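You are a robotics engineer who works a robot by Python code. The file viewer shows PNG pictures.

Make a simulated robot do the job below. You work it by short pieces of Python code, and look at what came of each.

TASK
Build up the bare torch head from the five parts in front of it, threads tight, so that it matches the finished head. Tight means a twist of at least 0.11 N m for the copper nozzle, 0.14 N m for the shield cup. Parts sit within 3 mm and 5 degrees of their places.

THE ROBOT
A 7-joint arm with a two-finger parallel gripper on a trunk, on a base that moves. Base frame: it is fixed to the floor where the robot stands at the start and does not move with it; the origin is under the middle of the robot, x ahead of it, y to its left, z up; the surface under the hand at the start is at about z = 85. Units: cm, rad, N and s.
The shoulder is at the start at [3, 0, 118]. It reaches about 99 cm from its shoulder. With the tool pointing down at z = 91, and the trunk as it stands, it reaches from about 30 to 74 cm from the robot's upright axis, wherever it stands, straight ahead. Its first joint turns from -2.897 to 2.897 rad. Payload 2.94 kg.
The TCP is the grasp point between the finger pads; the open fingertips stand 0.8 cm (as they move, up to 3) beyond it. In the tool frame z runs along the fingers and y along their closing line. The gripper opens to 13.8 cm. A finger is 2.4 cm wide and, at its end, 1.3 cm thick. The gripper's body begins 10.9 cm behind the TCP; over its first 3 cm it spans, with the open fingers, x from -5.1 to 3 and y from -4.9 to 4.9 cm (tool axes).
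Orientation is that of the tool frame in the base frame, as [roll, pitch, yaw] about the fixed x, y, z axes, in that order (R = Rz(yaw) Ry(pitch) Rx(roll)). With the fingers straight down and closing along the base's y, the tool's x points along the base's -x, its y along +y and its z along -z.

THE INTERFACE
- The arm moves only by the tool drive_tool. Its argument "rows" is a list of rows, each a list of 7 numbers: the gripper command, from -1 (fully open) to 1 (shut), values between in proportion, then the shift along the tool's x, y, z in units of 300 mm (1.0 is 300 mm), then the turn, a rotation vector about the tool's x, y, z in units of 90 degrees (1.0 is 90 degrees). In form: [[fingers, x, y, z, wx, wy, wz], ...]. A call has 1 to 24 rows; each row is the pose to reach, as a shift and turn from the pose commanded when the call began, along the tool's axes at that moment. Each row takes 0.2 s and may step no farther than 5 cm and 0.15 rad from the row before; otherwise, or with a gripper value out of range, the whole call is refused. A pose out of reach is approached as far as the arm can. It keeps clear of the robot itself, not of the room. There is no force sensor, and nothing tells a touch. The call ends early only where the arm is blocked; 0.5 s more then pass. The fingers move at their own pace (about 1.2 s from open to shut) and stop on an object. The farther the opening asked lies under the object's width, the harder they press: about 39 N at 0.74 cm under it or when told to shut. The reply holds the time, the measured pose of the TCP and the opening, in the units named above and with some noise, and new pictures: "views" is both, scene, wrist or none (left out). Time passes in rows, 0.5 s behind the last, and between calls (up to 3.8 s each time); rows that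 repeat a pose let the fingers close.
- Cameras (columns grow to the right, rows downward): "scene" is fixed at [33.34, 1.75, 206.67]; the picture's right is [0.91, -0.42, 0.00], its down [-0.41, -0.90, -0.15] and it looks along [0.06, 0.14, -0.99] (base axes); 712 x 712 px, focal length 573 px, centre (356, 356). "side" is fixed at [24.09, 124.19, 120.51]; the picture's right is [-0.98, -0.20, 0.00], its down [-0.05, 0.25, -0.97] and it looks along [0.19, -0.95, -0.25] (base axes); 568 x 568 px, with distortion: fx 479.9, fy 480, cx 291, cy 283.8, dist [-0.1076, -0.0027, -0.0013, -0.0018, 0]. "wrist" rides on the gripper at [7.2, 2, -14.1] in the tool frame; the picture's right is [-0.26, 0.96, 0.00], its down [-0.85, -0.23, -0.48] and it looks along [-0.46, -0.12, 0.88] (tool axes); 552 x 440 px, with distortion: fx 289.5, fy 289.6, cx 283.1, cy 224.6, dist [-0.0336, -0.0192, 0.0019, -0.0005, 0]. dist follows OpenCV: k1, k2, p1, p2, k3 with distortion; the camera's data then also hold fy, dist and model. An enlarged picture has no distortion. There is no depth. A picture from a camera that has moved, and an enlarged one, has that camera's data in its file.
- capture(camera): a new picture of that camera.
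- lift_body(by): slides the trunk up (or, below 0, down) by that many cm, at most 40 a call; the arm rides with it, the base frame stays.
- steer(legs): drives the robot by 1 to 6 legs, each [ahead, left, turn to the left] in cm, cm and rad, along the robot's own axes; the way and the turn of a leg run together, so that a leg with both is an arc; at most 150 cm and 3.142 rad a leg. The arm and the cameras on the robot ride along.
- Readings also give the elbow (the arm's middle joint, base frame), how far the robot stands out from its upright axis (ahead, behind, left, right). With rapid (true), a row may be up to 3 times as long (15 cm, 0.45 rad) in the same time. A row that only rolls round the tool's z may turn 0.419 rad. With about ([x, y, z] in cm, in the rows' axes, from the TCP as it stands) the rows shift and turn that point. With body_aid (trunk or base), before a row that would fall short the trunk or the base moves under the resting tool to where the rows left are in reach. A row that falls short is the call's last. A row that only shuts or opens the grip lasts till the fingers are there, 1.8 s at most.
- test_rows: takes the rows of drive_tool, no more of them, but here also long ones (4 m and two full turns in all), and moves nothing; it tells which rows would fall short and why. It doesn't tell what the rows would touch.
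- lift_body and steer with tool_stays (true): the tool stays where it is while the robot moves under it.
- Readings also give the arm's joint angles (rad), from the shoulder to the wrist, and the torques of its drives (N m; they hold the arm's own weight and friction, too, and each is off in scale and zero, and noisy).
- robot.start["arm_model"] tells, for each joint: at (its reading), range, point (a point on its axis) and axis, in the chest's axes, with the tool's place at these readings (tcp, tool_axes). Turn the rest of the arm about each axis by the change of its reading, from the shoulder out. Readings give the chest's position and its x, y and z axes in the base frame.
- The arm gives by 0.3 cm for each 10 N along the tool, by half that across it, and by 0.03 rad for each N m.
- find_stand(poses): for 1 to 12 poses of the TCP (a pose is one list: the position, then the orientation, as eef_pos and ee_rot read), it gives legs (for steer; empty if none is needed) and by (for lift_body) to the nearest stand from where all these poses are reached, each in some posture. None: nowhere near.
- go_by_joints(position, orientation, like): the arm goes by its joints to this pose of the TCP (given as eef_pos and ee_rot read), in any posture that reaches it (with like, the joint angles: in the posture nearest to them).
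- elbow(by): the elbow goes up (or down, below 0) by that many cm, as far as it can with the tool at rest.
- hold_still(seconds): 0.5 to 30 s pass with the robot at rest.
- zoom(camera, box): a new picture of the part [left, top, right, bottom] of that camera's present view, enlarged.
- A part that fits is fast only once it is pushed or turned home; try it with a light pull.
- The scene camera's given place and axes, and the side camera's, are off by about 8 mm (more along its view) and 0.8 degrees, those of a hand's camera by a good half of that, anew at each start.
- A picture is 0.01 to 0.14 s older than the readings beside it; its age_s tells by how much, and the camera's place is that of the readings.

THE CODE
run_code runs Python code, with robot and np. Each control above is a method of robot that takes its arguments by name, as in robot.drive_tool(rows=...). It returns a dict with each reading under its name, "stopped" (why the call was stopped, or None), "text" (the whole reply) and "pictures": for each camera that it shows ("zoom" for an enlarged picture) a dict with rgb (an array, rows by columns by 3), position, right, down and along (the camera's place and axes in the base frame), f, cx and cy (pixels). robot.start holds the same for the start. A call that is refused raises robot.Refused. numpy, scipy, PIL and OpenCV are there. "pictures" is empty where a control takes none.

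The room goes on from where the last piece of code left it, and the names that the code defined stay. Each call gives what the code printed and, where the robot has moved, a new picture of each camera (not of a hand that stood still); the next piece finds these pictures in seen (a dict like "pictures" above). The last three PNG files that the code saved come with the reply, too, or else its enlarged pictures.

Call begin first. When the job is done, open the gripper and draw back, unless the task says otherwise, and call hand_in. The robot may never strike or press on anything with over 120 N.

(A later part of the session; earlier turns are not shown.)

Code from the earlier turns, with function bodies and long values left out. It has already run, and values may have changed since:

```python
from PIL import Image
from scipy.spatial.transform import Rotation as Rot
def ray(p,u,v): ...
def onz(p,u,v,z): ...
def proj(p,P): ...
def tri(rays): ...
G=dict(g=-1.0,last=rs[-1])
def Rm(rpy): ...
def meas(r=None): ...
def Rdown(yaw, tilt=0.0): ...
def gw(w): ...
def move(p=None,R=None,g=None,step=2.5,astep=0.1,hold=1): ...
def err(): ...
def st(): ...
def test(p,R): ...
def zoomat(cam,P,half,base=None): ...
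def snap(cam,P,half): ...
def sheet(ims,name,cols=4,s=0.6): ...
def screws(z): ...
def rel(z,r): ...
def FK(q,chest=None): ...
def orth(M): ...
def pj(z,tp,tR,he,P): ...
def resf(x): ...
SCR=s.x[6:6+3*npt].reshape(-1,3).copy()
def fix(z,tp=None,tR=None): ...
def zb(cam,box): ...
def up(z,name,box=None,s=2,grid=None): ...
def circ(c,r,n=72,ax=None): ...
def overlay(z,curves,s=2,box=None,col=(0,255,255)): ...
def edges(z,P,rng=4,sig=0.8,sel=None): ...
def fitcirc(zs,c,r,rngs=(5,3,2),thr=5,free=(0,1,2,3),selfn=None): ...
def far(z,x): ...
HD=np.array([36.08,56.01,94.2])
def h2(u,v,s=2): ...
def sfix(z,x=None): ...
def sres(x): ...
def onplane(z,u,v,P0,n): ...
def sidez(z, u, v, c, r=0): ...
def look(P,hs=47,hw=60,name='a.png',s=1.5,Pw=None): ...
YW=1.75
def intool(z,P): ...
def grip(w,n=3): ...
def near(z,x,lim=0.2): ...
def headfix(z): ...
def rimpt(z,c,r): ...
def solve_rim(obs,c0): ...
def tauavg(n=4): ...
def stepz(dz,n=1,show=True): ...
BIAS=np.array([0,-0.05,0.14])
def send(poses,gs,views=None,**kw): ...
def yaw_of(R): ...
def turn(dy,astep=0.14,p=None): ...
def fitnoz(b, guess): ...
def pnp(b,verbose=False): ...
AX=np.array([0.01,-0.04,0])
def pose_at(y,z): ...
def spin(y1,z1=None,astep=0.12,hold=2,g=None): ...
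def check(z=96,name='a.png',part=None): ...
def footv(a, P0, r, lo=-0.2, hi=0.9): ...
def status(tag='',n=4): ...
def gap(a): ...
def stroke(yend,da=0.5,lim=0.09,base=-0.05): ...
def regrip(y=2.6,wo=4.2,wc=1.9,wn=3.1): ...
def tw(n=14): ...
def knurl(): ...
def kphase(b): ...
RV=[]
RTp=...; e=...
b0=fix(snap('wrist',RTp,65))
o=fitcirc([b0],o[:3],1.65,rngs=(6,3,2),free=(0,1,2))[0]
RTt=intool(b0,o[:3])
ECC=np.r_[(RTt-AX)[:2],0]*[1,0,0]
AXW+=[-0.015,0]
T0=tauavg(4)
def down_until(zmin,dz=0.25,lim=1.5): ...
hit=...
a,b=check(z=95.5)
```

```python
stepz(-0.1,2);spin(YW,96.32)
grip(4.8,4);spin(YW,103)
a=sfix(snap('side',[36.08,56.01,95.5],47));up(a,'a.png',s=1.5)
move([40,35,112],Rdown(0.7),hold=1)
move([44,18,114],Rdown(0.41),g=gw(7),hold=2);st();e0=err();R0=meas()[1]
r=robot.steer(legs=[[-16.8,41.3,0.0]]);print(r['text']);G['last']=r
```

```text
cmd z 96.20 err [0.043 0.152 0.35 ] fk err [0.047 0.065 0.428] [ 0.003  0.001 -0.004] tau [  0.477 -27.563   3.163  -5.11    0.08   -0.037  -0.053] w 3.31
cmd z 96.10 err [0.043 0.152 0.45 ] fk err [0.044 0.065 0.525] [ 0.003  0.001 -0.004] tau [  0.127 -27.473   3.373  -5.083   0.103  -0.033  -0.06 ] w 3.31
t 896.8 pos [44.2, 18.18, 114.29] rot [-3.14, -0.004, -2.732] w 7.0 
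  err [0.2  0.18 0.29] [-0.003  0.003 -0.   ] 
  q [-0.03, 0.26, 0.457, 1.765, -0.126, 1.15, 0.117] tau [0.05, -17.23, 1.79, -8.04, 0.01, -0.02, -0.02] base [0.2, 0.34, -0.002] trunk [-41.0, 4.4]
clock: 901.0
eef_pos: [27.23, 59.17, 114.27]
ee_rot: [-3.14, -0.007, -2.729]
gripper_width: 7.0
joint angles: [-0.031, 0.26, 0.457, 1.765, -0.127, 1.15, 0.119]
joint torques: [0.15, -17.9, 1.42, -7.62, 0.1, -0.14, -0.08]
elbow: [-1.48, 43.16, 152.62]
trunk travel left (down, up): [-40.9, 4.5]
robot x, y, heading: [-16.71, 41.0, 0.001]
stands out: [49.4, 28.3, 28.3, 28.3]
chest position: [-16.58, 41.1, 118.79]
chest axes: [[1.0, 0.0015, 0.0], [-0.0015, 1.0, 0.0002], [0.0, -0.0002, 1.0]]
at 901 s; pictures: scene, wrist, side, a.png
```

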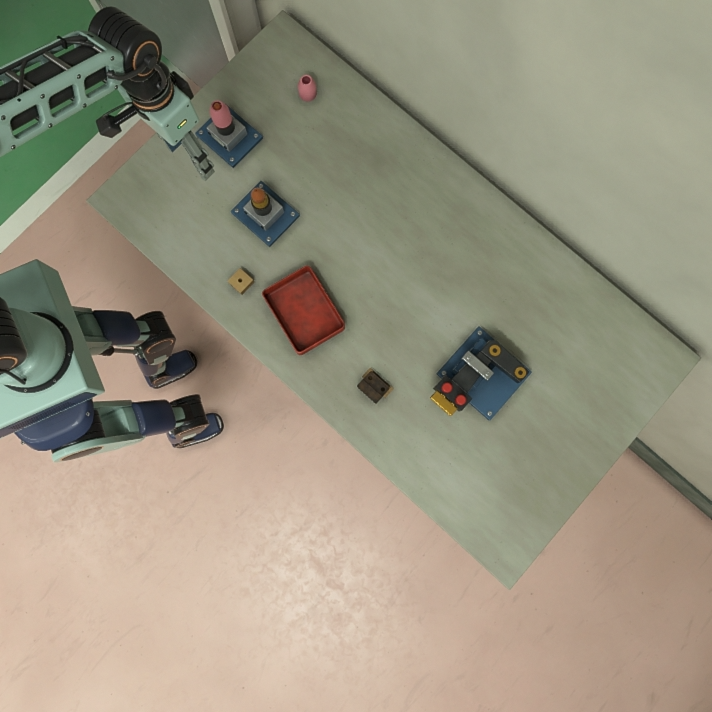

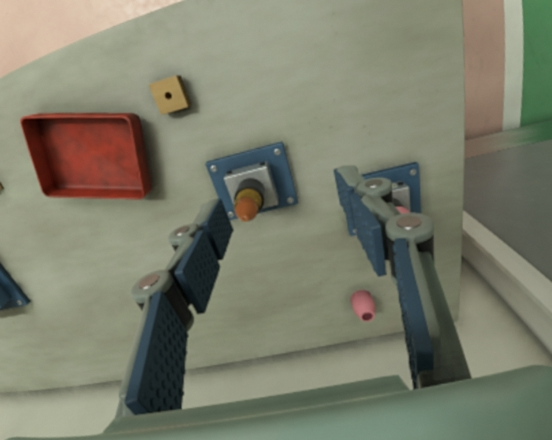

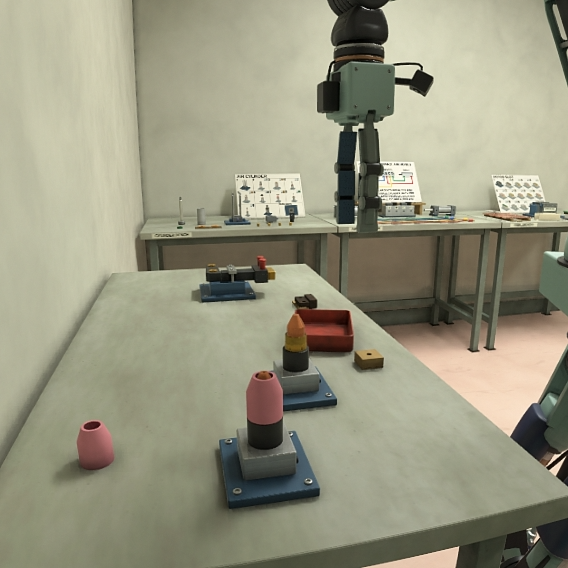

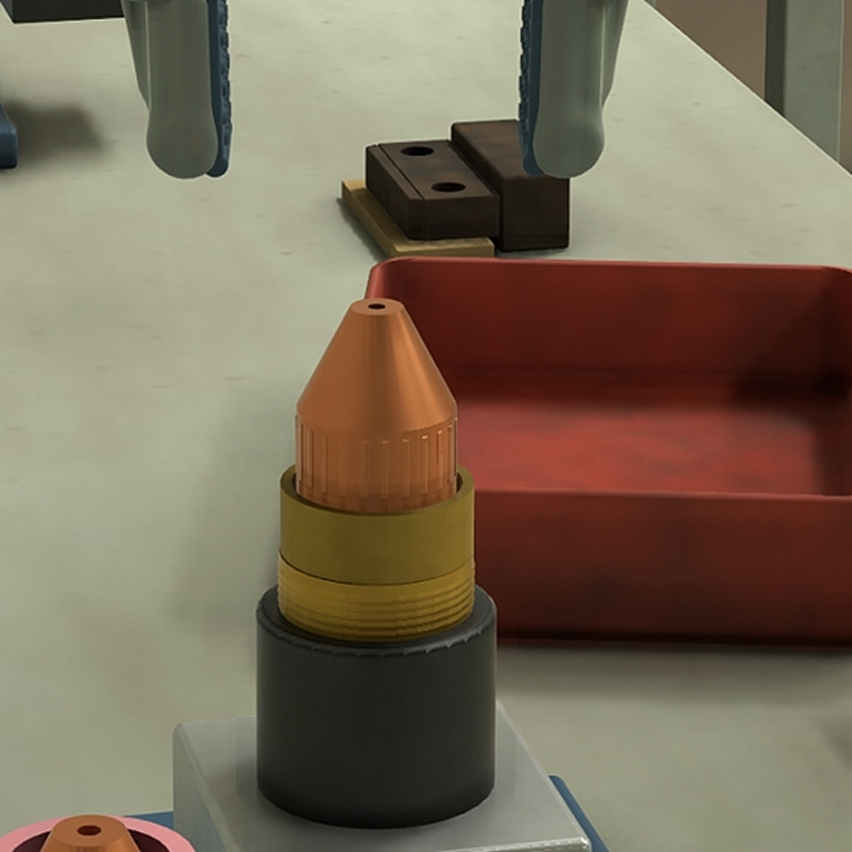

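```python
G['p']=meas()[0]-BIAS;G['R']=Rot.from_euler('z',0.0015).as_matrix()@G['R']
move([35,55,108],Rdown(0.41),g=gw(9),hold=3);st()
b=fix(snap('wrist',np.r_[HD[:2],88],105))
for u,v,ar in screws(b):
    P=onz(b,u,v,86.3);j=np.argmin(np.linalg.norm(SCR-P,axis=1));print(j,P-SCR[j])
FI=[]
for d in (0,2,4.5):
    move(np.array([36.1,76.8,105])+d*np.array([np.cos(.41),np.sin(.41),0]),hold=3);FI.append(fix(snap('wrist',[36.1,76.8,97],46)))
st()
sheet([np.clip((z['rgb'][70:370,126:426]/255.)**0.7*255,0,255).astype(np.uint8) for z in FI],'a.png',cols=3,s=1.9)
```

```text
t 902.6 pos [35.11, 54.85, 108.02] rot [-3.14, -0.007, -2.729] w 8.99 
  err [ 0.11 -0.15  0.02] [-0.004  0.006  0.003] 
  q [0.014, 0.478, 0.387, 1.639, -0.202, 1.068, 0.024] tau [-0.08, -23.32, 2.02, -6.86, 0.07, -0.2, 0.03] base [-16.72, 41.02, 0.001] trunk [-40.9, 4.5]
1 [-0.141 -0.057 -0.011]
0 [-0.137 -0.02  -0.033]
3 [-0.168 -0.075  0.011]
2 [-0.177 -0.023  0.002]
t 908.9 pos [40.28, 78.53, 105.03] rot [-3.14, -0.005, -2.728] w 8.99 
  err [ 0.053 -0.064  0.03 ] [-0.003  0.004  0.004] 
  q [-0.459, 0.96, 0.351, 0.876, -0.293, 1.349, 0.325] tau [0.4, -31.35, 2.33, -7.7, 0.06, -0.05, -0.03] base [-16.72, 41.03, 0.001] trunk [-40.9, 4.5]
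at 909 s; pictures: scene, wrist, side, a.png
```

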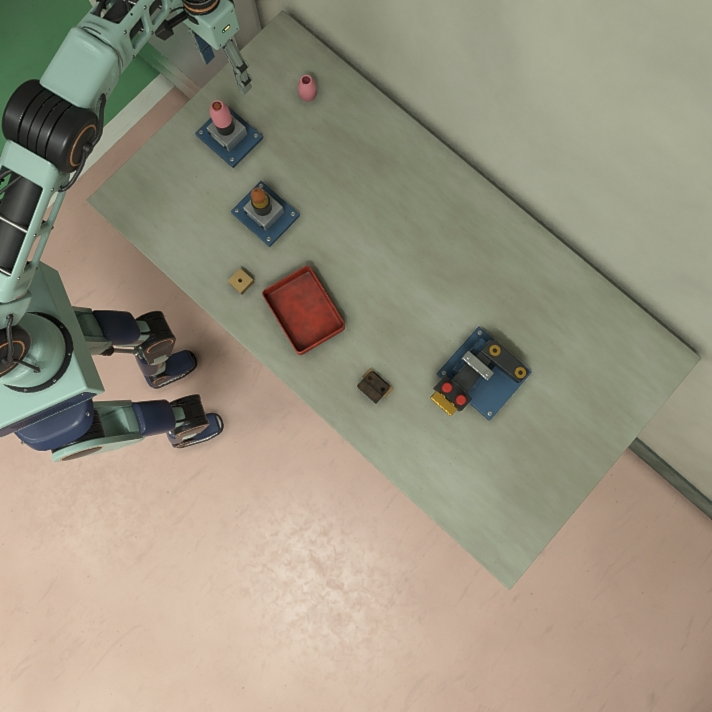

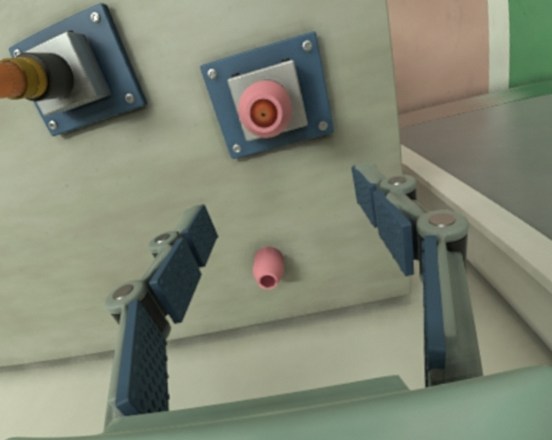

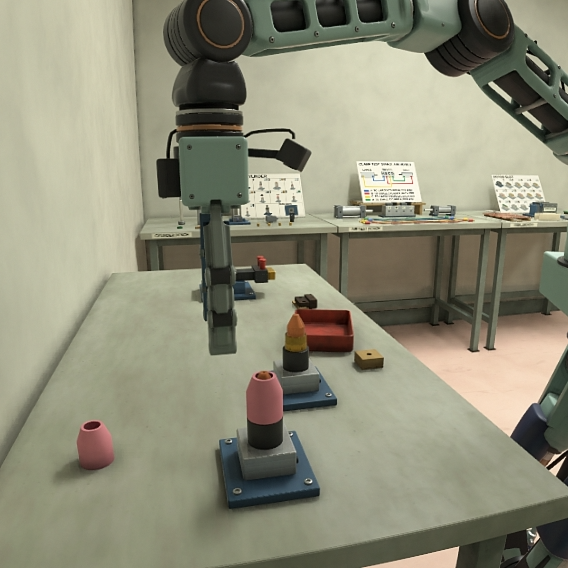

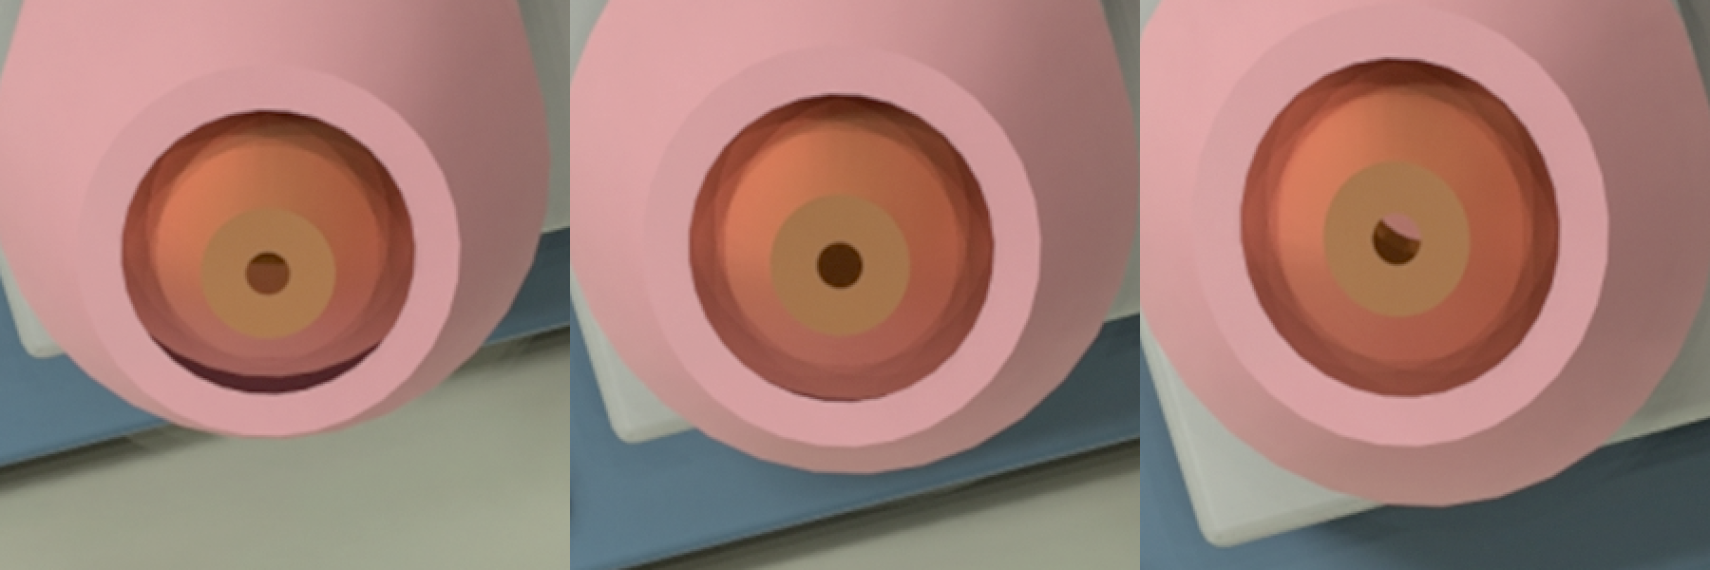

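```python
CP=np.array([56.6,79.9,88]);TC=0.5
print(test([55.3,78.6,89],Rdown(0.8,TC)))
move([44,74,107],Rdown(0.8,0.2),hold=1)
CV=[]
for p,y,t in [([52,77,102],0.5,TC),([54,77,100],1.1,TC),([53.5,77,98],0.8,TC)]:
    move(p,Rdown(y,t),hold=3);CV.append(fix(snap('wrist',CP,70)))
st()
A5=sfix(snap('side',CP,47))
sheet([z['rgb'] for z in CV]+[A5['rgb']],'a.png',cols=2,s=1.5)
```

```text
every row is in reach
t 917.0 pos [53.58, 76.87, 97.91] rot [3.14, 0.49, -2.344] w 8.99 
  err [ 0.08 -0.13 -0.09] [-0.006  0.008 -0.002] 
  q [-0.175, 1.042, 0.51, 1.091, -0.387, 0.635, -0.187] tau [-0.05, -31.72, 3.93, -7.75, 0.17, -0.71, -0.06] base [-16.72, 41.03, 0.001] trunk [-40.9, 4.5]
at 918 s; pictures: scene, wrist, side, a.png
```

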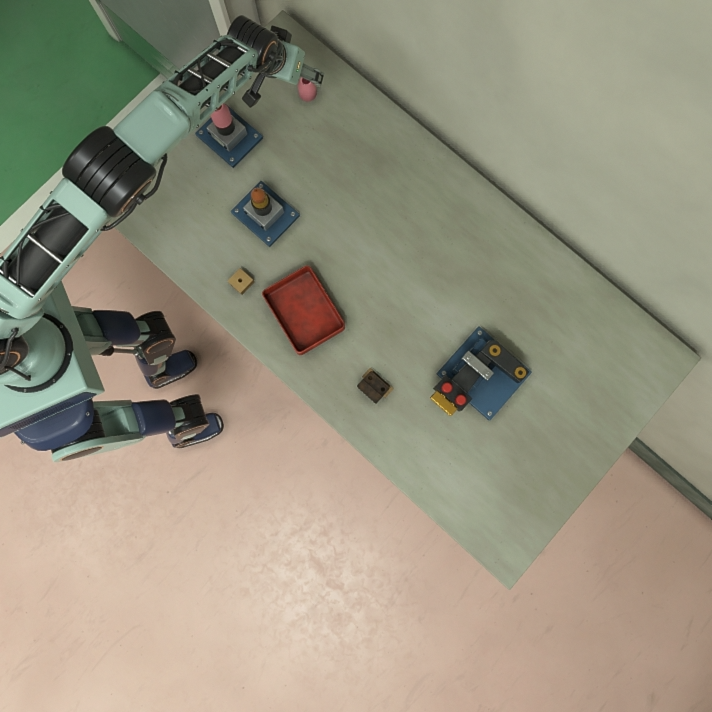

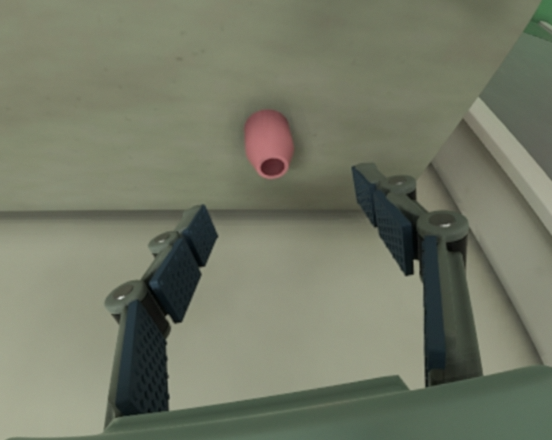

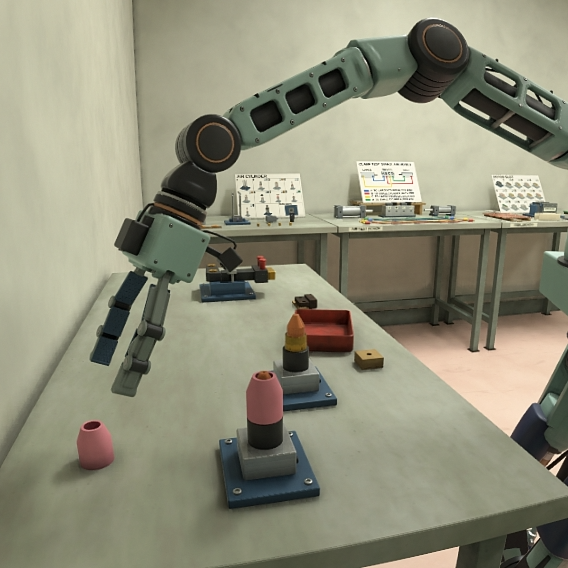

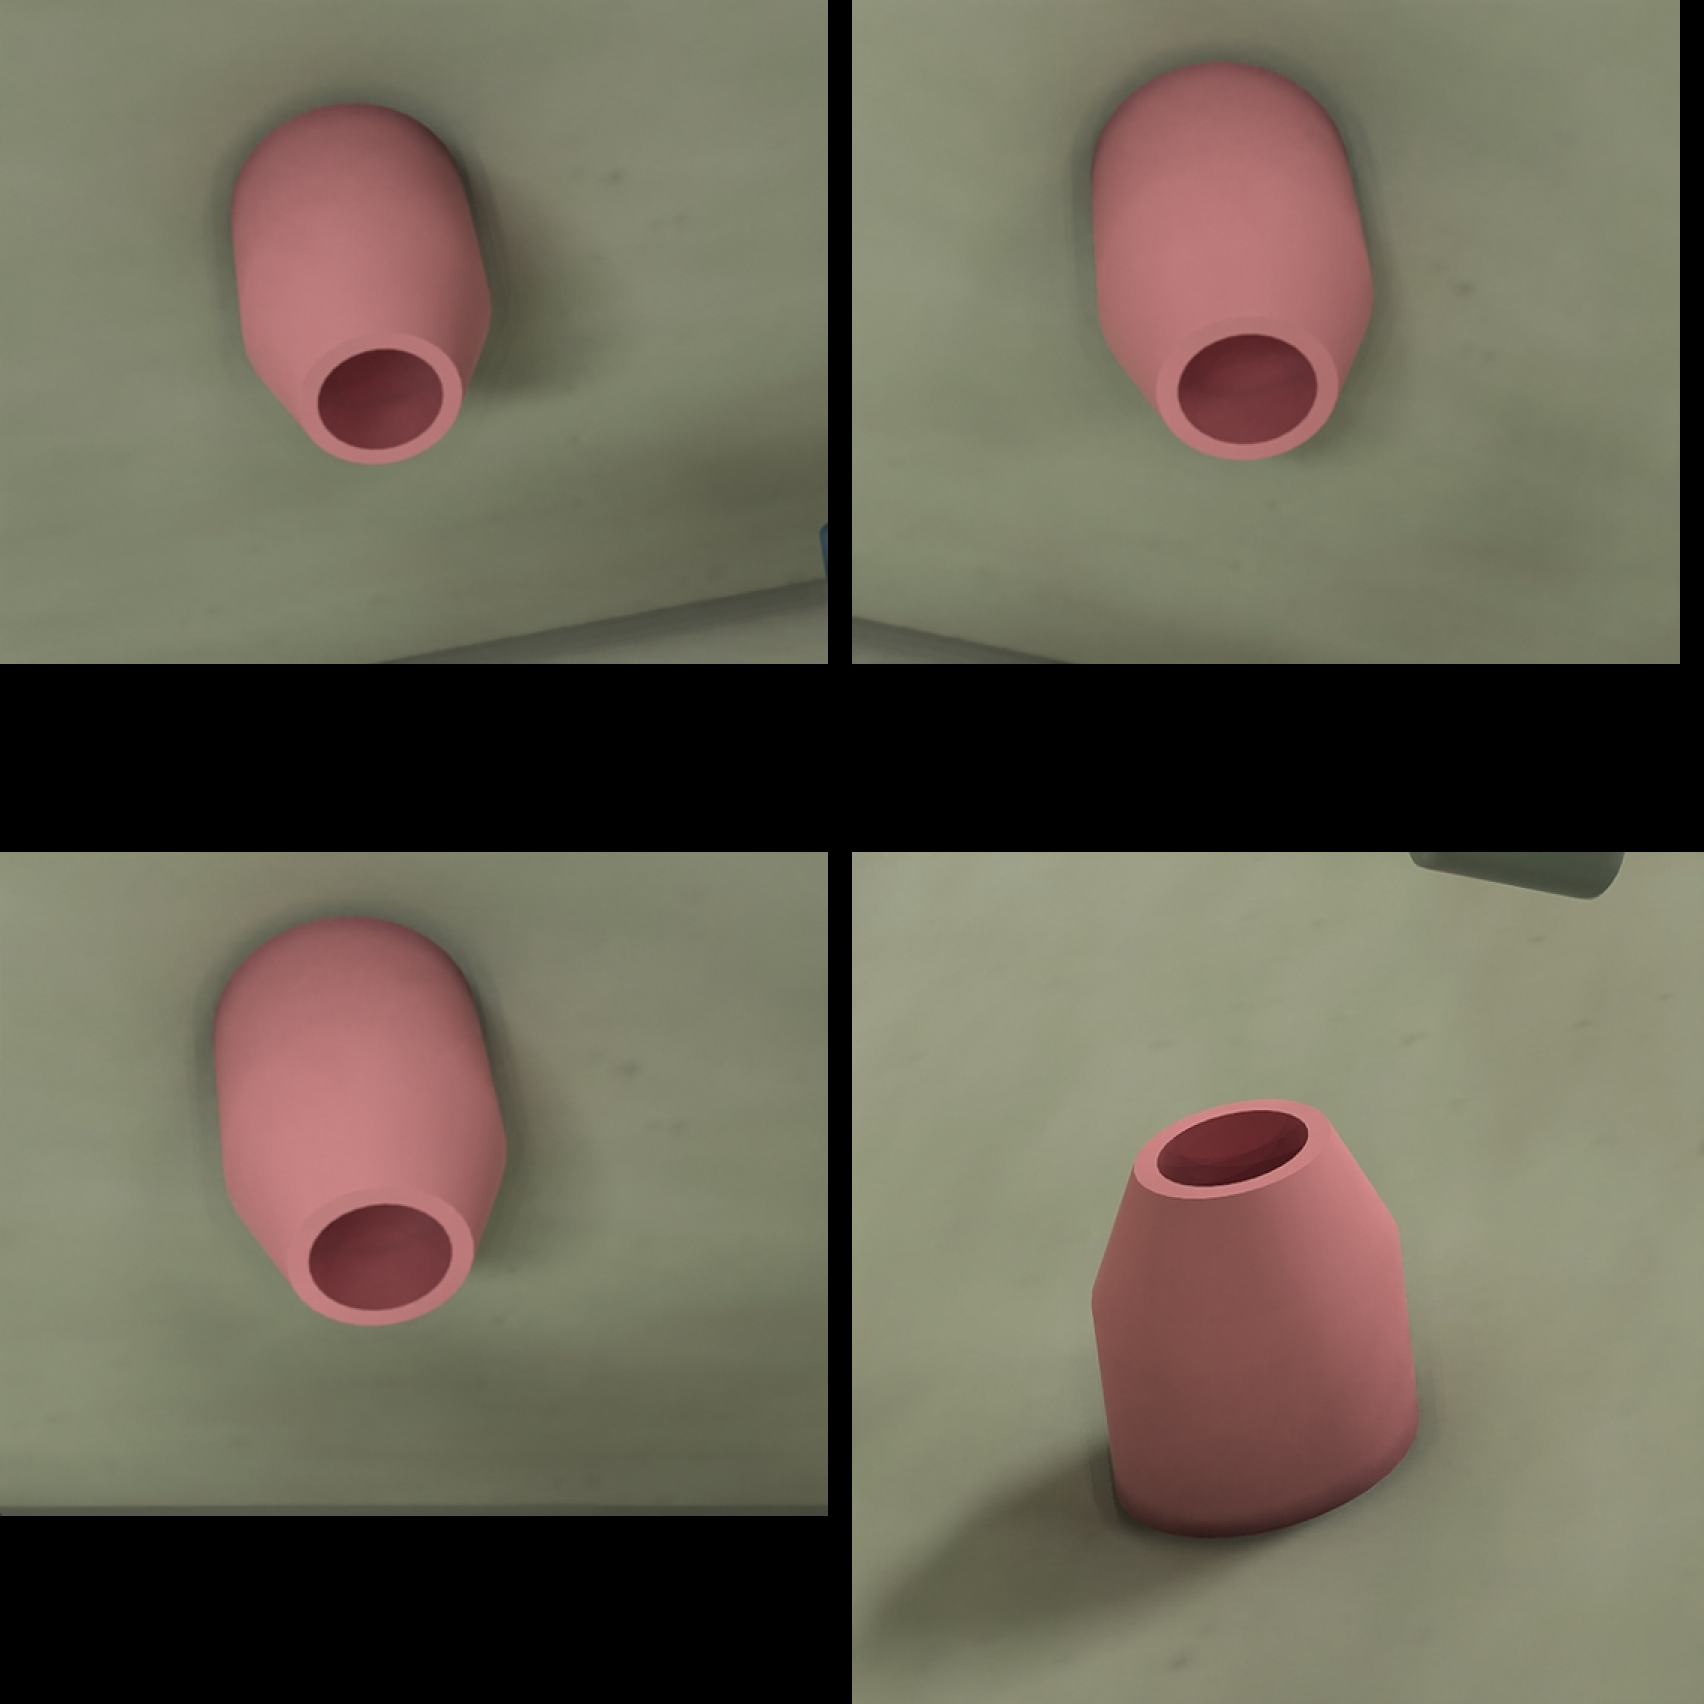

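```python
CT,e=tri([ray(CV[0],*h2(380.5,398.5,1.5)),ray(CV[1],*h2(1247-852,388.5,1.5)),ray(CV[2],*h2(380.5,1257-852,1.5))]);print(CT,e)
Cs=[]
for z,uv in zip(CV,[(380.5,398.5),(395,388.5),(380.5,405)]):
    o=fitcirc([z],onz(z,*h2(*uv,1.5),89.75),1.0,rngs=(6,3,2),free=(0,1,3))[0];f_=fitcirc([z],o[:3]-[0,0,4.8],2.1,rngs=(6,3,2),free=(2,3),selfn=lambda z,x:near(z,x,0.15))[0];print(o,f_);Cs.append(o)
CT=np.mean(Cs,0)[:3];RI=np.mean(Cs,0)[3]
ya=0.8;R=Rdown(ya,TC+0.008);hd=np.array([np.cos(ya),np.sin(ya),0])
PG=np.r_[CT[:2],86.05]+0.44*hd-2.97*Rdown(ya,TC)[:,2]-[0.06,-0.1,0.0];print(PG)
move(PG+[0,0,8],R,g=gw(7),step=1,hold=3)
ims=[]
for h in (5,3,1.5):
    move(PG+[0,0,h],step=0.5,hold=3);b=fix(snap('wrist',CT-[0,0,2],110));ims.append(overlay(b,[circ(CT,RI,36)],s=1))
    o=fitcirc([b],CT,RI,rngs=(8,4,2),free=(0,1))
    print(o,intool(b,o[0][:3]))
    if o[1]>0.5 or np.linalg.norm(o[0][:3]-CT)>0.4: break
st();sheet(ims,'a.png',cols=3,s=1)
```

```text
[56.419 79.079 90.002] [np.float64(0.03507190368163817), np.float64(0.05478905607956656), np.float64(0.0865546497884668)]
[56.633 79.192 89.75   1.   ] [56.633 79.192 84.76   2.042]
[56.569 79.345 89.75   1.005] [56.569 79.345 84.754  2.056]
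[56.661 79.151 89.75   0.998] [56.661 79.151 84.825  2.06 ]
[55.876 78.623 88.656]
(array([56.724, 79.305, 89.75 ,  1.001]), np.float64(0.18324670470936621), 72) [ 0.849 -0.112  3.969]
(array([56.901, 79.396, 89.75 ,  1.001]), np.float64(0.43617586039567413), 72) [-0.152 -0.143  2.339]
(array([56.679, 79.308, 89.75 ,  1.001]), np.float64(0.038451932970804154), 72) [-0.826 -0.12   0.736]
t 925.2 pos [55.84, 78.62, 90.0] rot [-3.139, 0.5, -2.342] w 6.96 
  err [-0.036 -0.003 -0.156] [-0.007  0.004 -0.002] 
  q [-0.234, 1.246, 0.48, 0.901, -0.4, 0.6, -0.222] tau [0.39, -33.44, 3.49, -7.63, 0.2, -0.62, -0.05] base [-16.72, 41.02, 0.001] trunk [-40.9, 4.5]
at 925 s; pictures: scene, wrist, side, a.png
```

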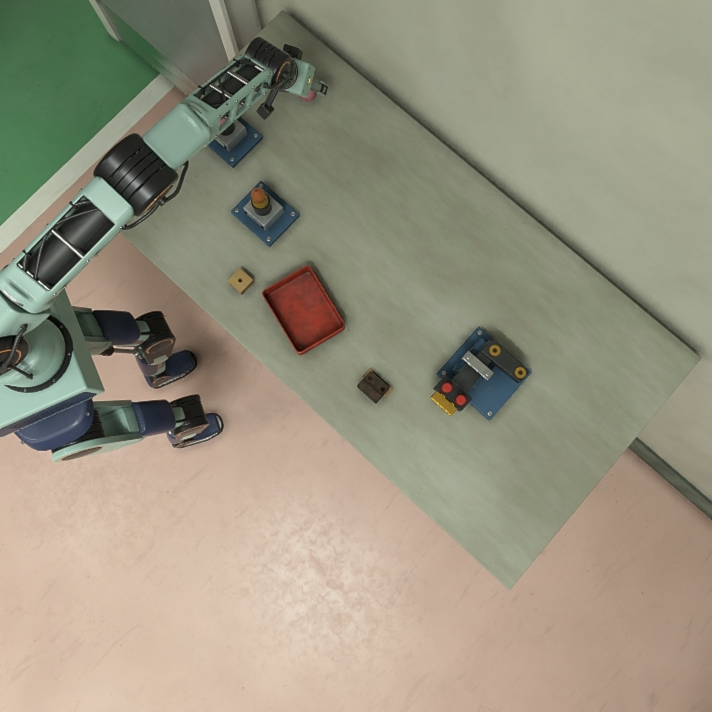

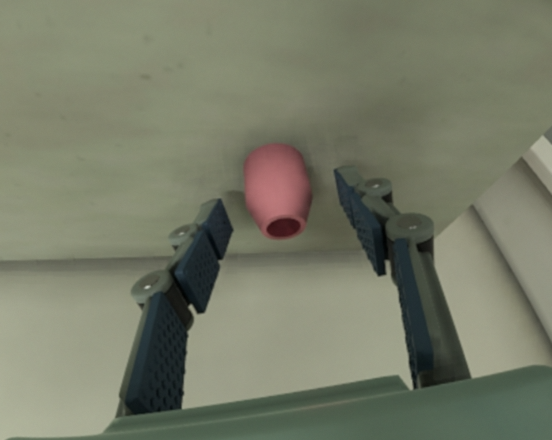

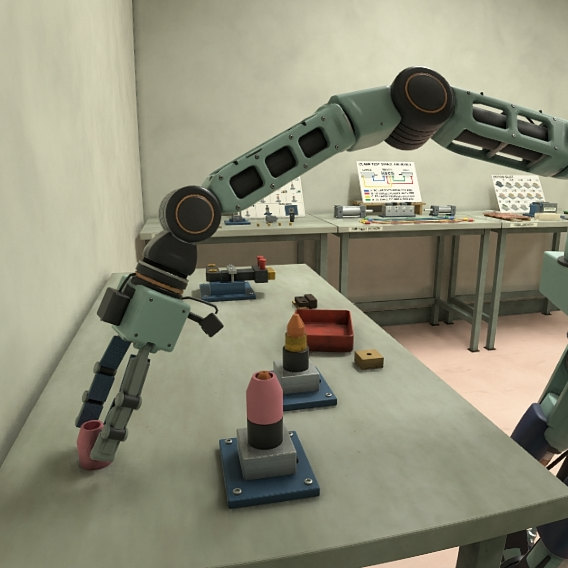

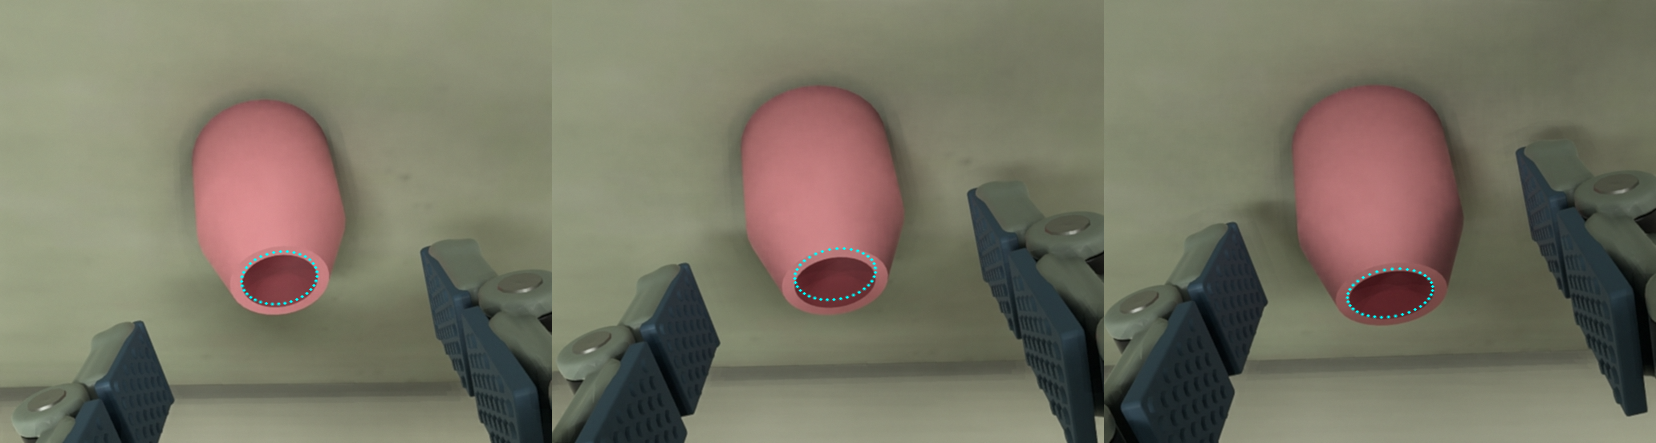

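```python
move(G['p']-0.08*G['R'][:,1]+[0,0,-0.9],step=0.3,g=gw(5.6),hold=3);print(tauavg())
stepz(-0.22,2)
b=fix(snap('wrist',CT-[0,0,2],80));o=fitcirc([b],CT,1.0,rngs=(14,8,4,2),free=(0,1,2));print(o,intool(b,o[0][:3]))
assert abs(intool(b,o[0][:3])[1])<0.25
grip(4.6);grip(3.65,4);st()
b0=fix(snap('wrist',CT-[0,0,2],80));o=fitcirc([b0],o[0][:3],1.0,rngs=(8,4,2),free=(0,1,2));CTt=intool(b0,o[0][:3]);CAt=b0['tR'].T@[0,0,1.];print(o,CTt,CAt)
move(G['p']+[0,0,4],step=0.5,hold=2);st()
a,b=look(CT+[0,0,2],hs=60,hw=80)
```

```text
[  0.285 -33.79    3.55   -7.355   0.163  -0.695  -0.048]
cmd z 89.04 err [ 0.127 -0.108 -0.046] fk err [-0.071 -0.027 -0.156] [-0.007  0.004 -0.002] tau [  0.327 -33.803   3.497  -7.31    0.17   -0.723  -0.053] w 5.6
cmd z 88.82 err [ 0.017 -0.058 -0.006] fk err [ 0.011  0.006 -0.037] [-0.007  0.004 -0.002] tau [  0.237 -33.75    3.39   -7.377   0.157  -0.733  -0.08 ] w 5.6
(array([56.626, 79.203, 89.92 ,  1.   ]), np.float64(0.058950667374500124), 72) [-1.382 -0.003 -0.51 ]
t 936.2 pos [55.95, 78.52, 88.82] rot [-3.14, 0.497, -2.343] w 3.97 
  err [ 0.017 -0.048  0.004] [-0.009  0.007 -0.002] 
  q [-0.237, 1.274, 0.478, 0.885, -0.4, 0.59, -0.229] tau [0.38, -33.58, 3.79, -7.18, 0.14, -0.75, -0.04] base [-16.72, 41.02, 0.001] trunk [-40.9, 4.5]
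(array([56.675, 79.183, 89.912,  1.   ]), np.float64(0.0922244050879466), 72) [-1.383 -0.058 -0.492] [-0.477 -0.001 -0.879]
t 938.8 pos [56.12, 78.49, 92.78] rot [-3.14, 0.497, -2.343] w 3.97 
  err [ 0.187 -0.078 -0.036] [-0.009  0.007 -0.002] 
  q [-0.23, 1.206, 0.485, 0.904, -0.387, 0.637, -0.225] tau [0.72, -34.91, 3.81, -7.81, 0.2, -0.79, -0.05] base [-16.72, 41.03, 0.001] trunk [-40.9, 4.5]
at 940 s; pictures: scene, wrist, side, a.png
```

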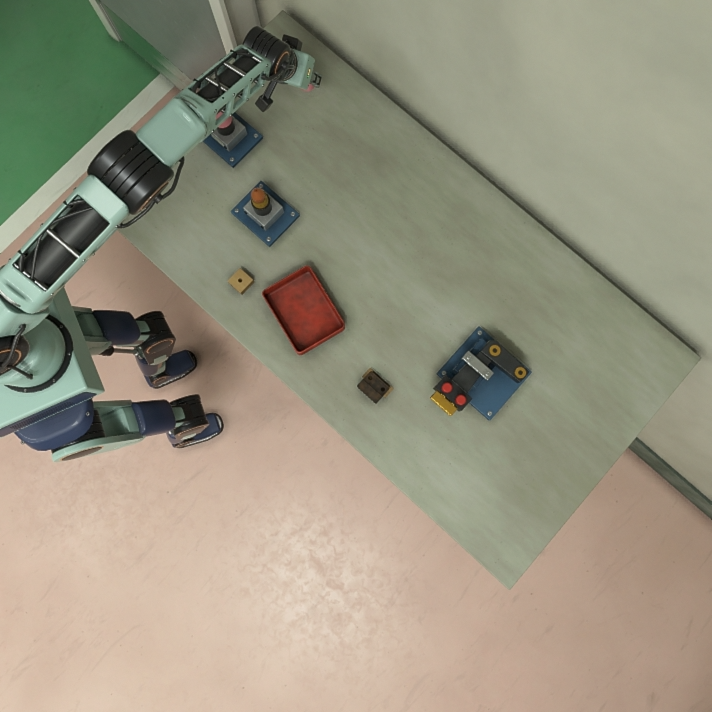

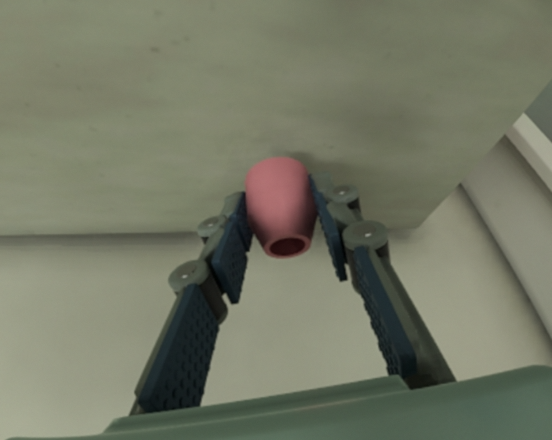

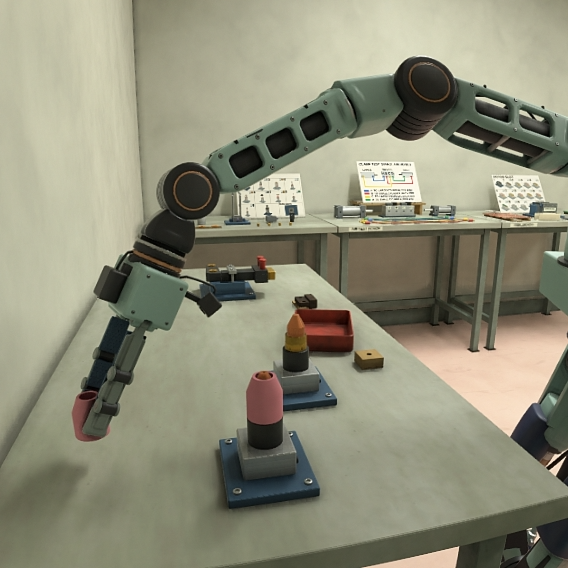

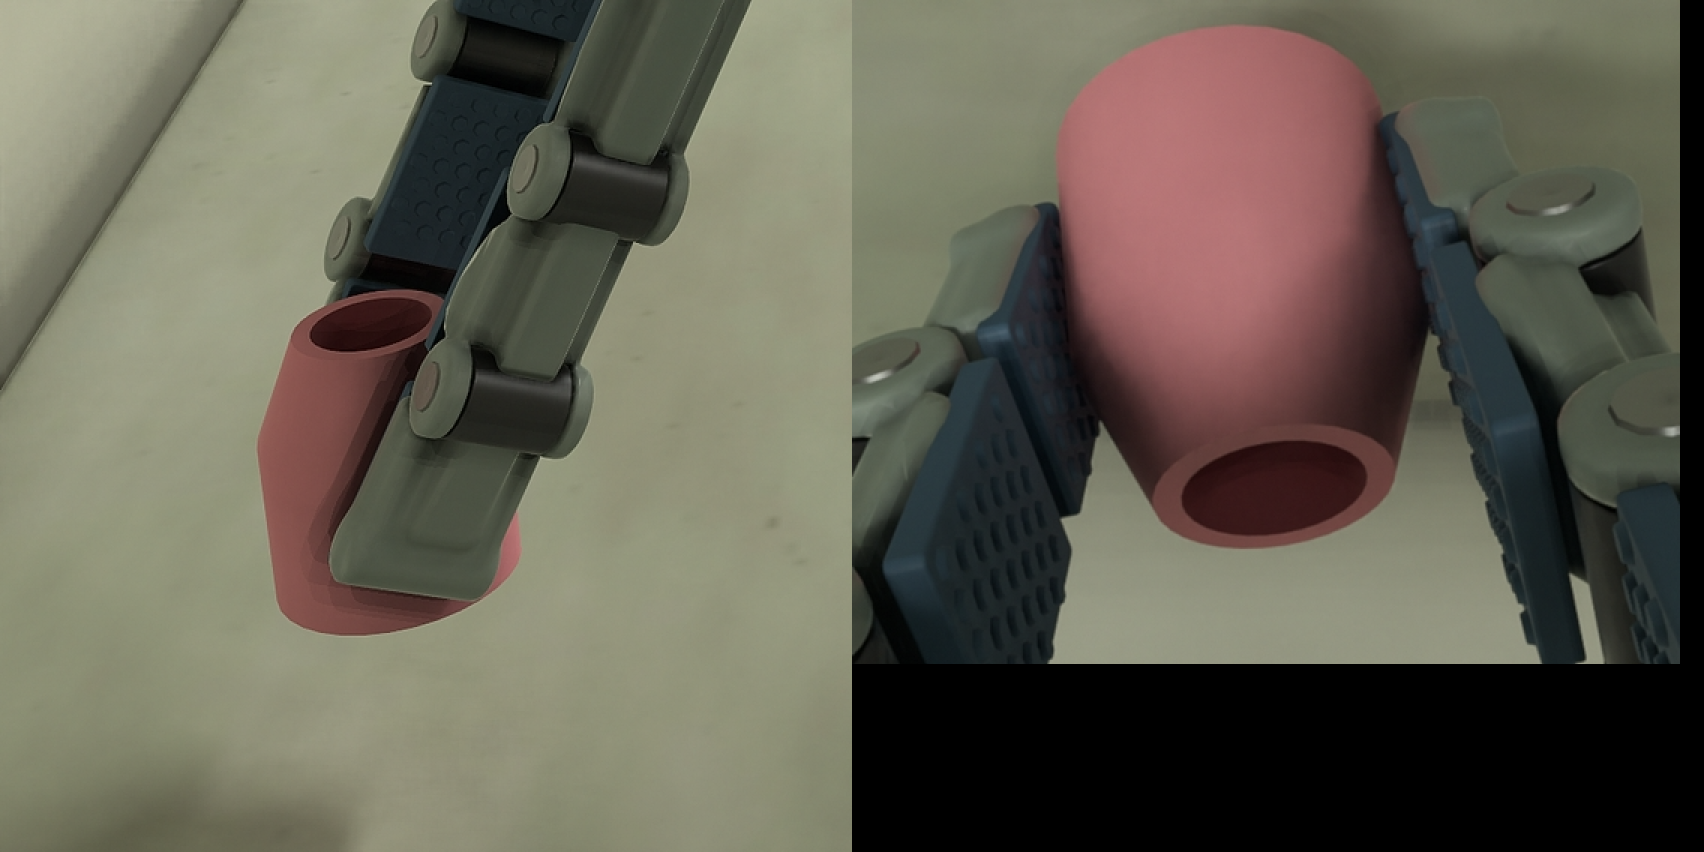

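```python
G['R']=Rot.from_rotvec([-0.006,0.005,0]).as_matrix()@G['R']
move([54,76,107],step=1.5,hold=1)
YC=0.2;R=Rdown(YC,0.497)
tgt=np.r_[HD[:2],107]-R@CTt
move([45,60,108],R,step=2,hold=1)
move(tgt,step=1.5,hold=3);st()
move(tgt+[0,0,-3.6],step=0.6,hold=3);st()
def cupcheck(z=97,name='a.png'):
    robot.hold_still(seconds=0.5)
    a=sfix(snap('side',[36.08,56.01,z],55));b=fix(snap('wrist',np.r_[HD[:2],z-3],150))
    c=pnp(b,True);top=c['tp']+c['tR']@CTt;ax=c['tR']@CAt;print('top-head',top-HD,'foot-head',top-4.85*ax-HD,'axis',ax)
    sheet([a['rgb'],overlay(c,[circ(top,1.0,36,ax),circ(top-4.85*ax,2.05,72,ax),circ([HD[0],HD[1],92.35],2.1),circ([HD[0],HD[1],94.55],1.65)],s=1)],name,cols=2,s=1.5);return a,c
a,c=cupcheck(98)
```

```text
t 947.0 pos [35.04, 55.76, 105.8] rot [-3.138, 0.498, -2.936] w 3.97 
  err [-0.067 -0.112 -0.109] [-0.003 -0.002  0.004] 
  q [-0.162, 0.237, 0.178, 2.159, -0.393, 0.272, 0.476] tau [0.29, -17.88, 1.05, -7.24, -0.01, -0.83, -0.02] base [-16.72, 41.03, 0.001] trunk [-40.9, 4.5]
t 948.9 pos [35.11, 55.75, 102.09] rot [-3.138, 0.498, -2.936] w 3.97 
  err [ 0.003 -0.122 -0.219] [-0.003 -0.002  0.004] 
  q [-0.271, 0.314, 0.059, 2.185, -0.487, 0.168, 0.581] tau [0.43, -19.65, 0.79, -6.89, 0.01, -0.72, -0.06] base [-16.72, 41.03, 0.001] trunk [-40.9, 4.5]
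3 [ 0.069  0.006  0.094 -0.    -0.     0.001] 0.0785269936018409
top-head [ 0.089 -0.108  9.097] foot-head [ 0.097 -0.117  4.247] axis [-0.002  0.002  1.   ]
at 950 s; pictures: scene, wrist, side, a.png
```

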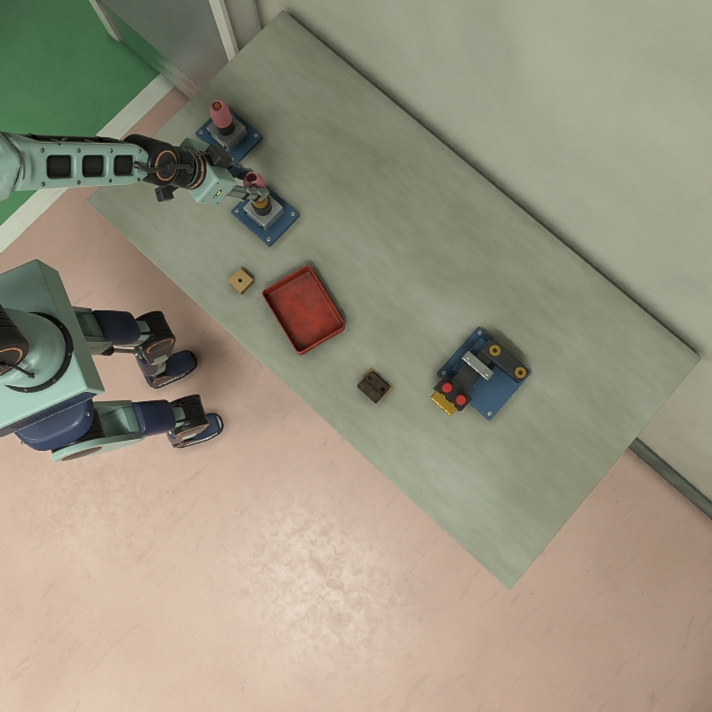

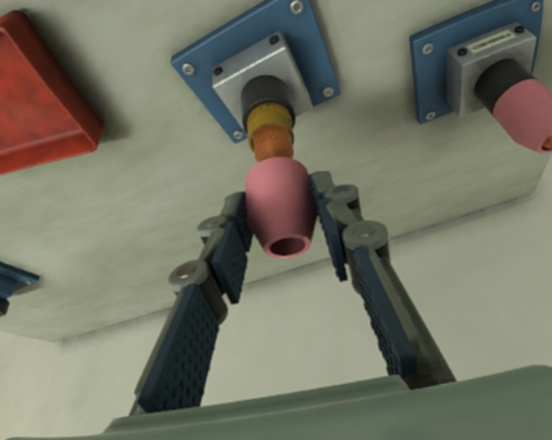

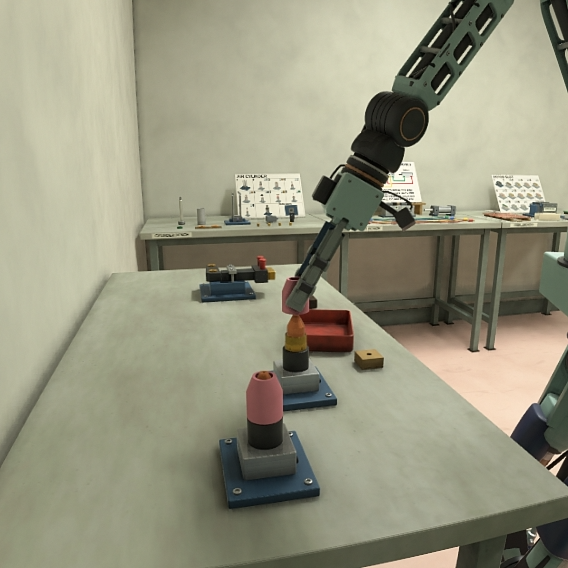

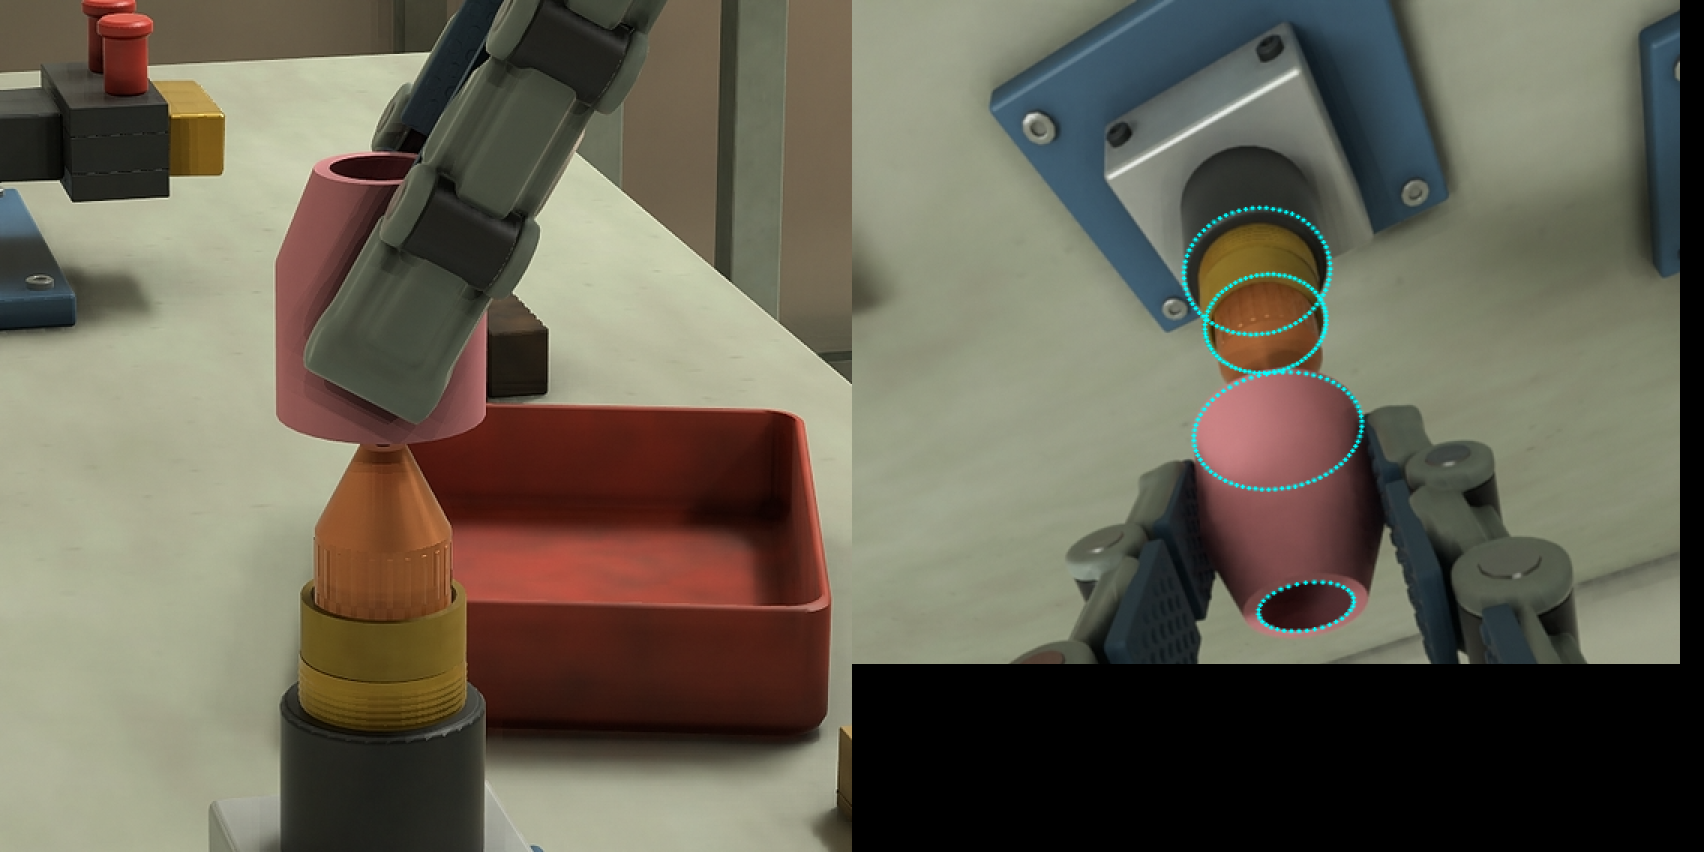

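```python
move(G['p']+[0,0,4],step=1,hold=2);m0=meas()
r=robot.steer(legs=[[-10,-2,0.0]],tool_stays=True);print(r['text']);G['last']=r
m1=meas();print(m1[0]-m0[0],Rot.from_matrix(m1[1]@m0[1].T).as_rotvec())
move(G['p']+[0,0,-4],step=0.8,hold=3);st()
a,c=cupcheck(98)
```

```text
clock: 954.5
eef_pos: [35.29, 55.74, 106.17]
ee_rot: [3.137, 0.499, -2.941]
gripper_width: 3.97
joint angles: [-0.093, 0.469, 0.255, 1.805, -0.396, 0.408, 0.417]
joint torques: [0.33, -23.81, 1.75, -7.78, -0.03, -0.65, -0.01]
elbow: [-4.61, 41.67, 149.66]
trunk travel left (down, up): [-41.0, 4.4]
robot x, y, heading: [-26.58, 39.07, -0.002]
stands out: [64.9, 28.3, 28.3, 28.3]
chest position: [-26.53, 38.98, 118.93]
chest axes: [[1.0, 0.0, -0.0002], [0.0, 1.0, -0.0001], [0.0002, 0.0001, 1.0]]
[ 0.13  0.08 -0.08] [ 0.007  0.    -0.001]
t 956.1 pos [35.22, 55.58, 102.14] rot [3.137, 0.499, -2.941] w 3.97 
  err [ 0.113 -0.292 -0.169] [ 0.004 -0.001  0.003] 
  q [-0.145, 0.532, 0.188, 1.831, -0.438, 0.312, 0.468] tau [0.3, -25.33, 1.53, -7.69, 0.01, -0.7, -0.11] base [-26.59, 39.07, -0.002] trunk [-41.0, 4.4]
3 [ 0.109  0.017  0.024 -0.    -0.     0.   ] 0.07230274256471603
top-head [ 0.23  -0.286  9.077] foot-head [ 0.235 -0.26   4.227] axis [-0.001 -0.006  1.   ]
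at 958 s; pictures: scene, wrist, side, a.png
```

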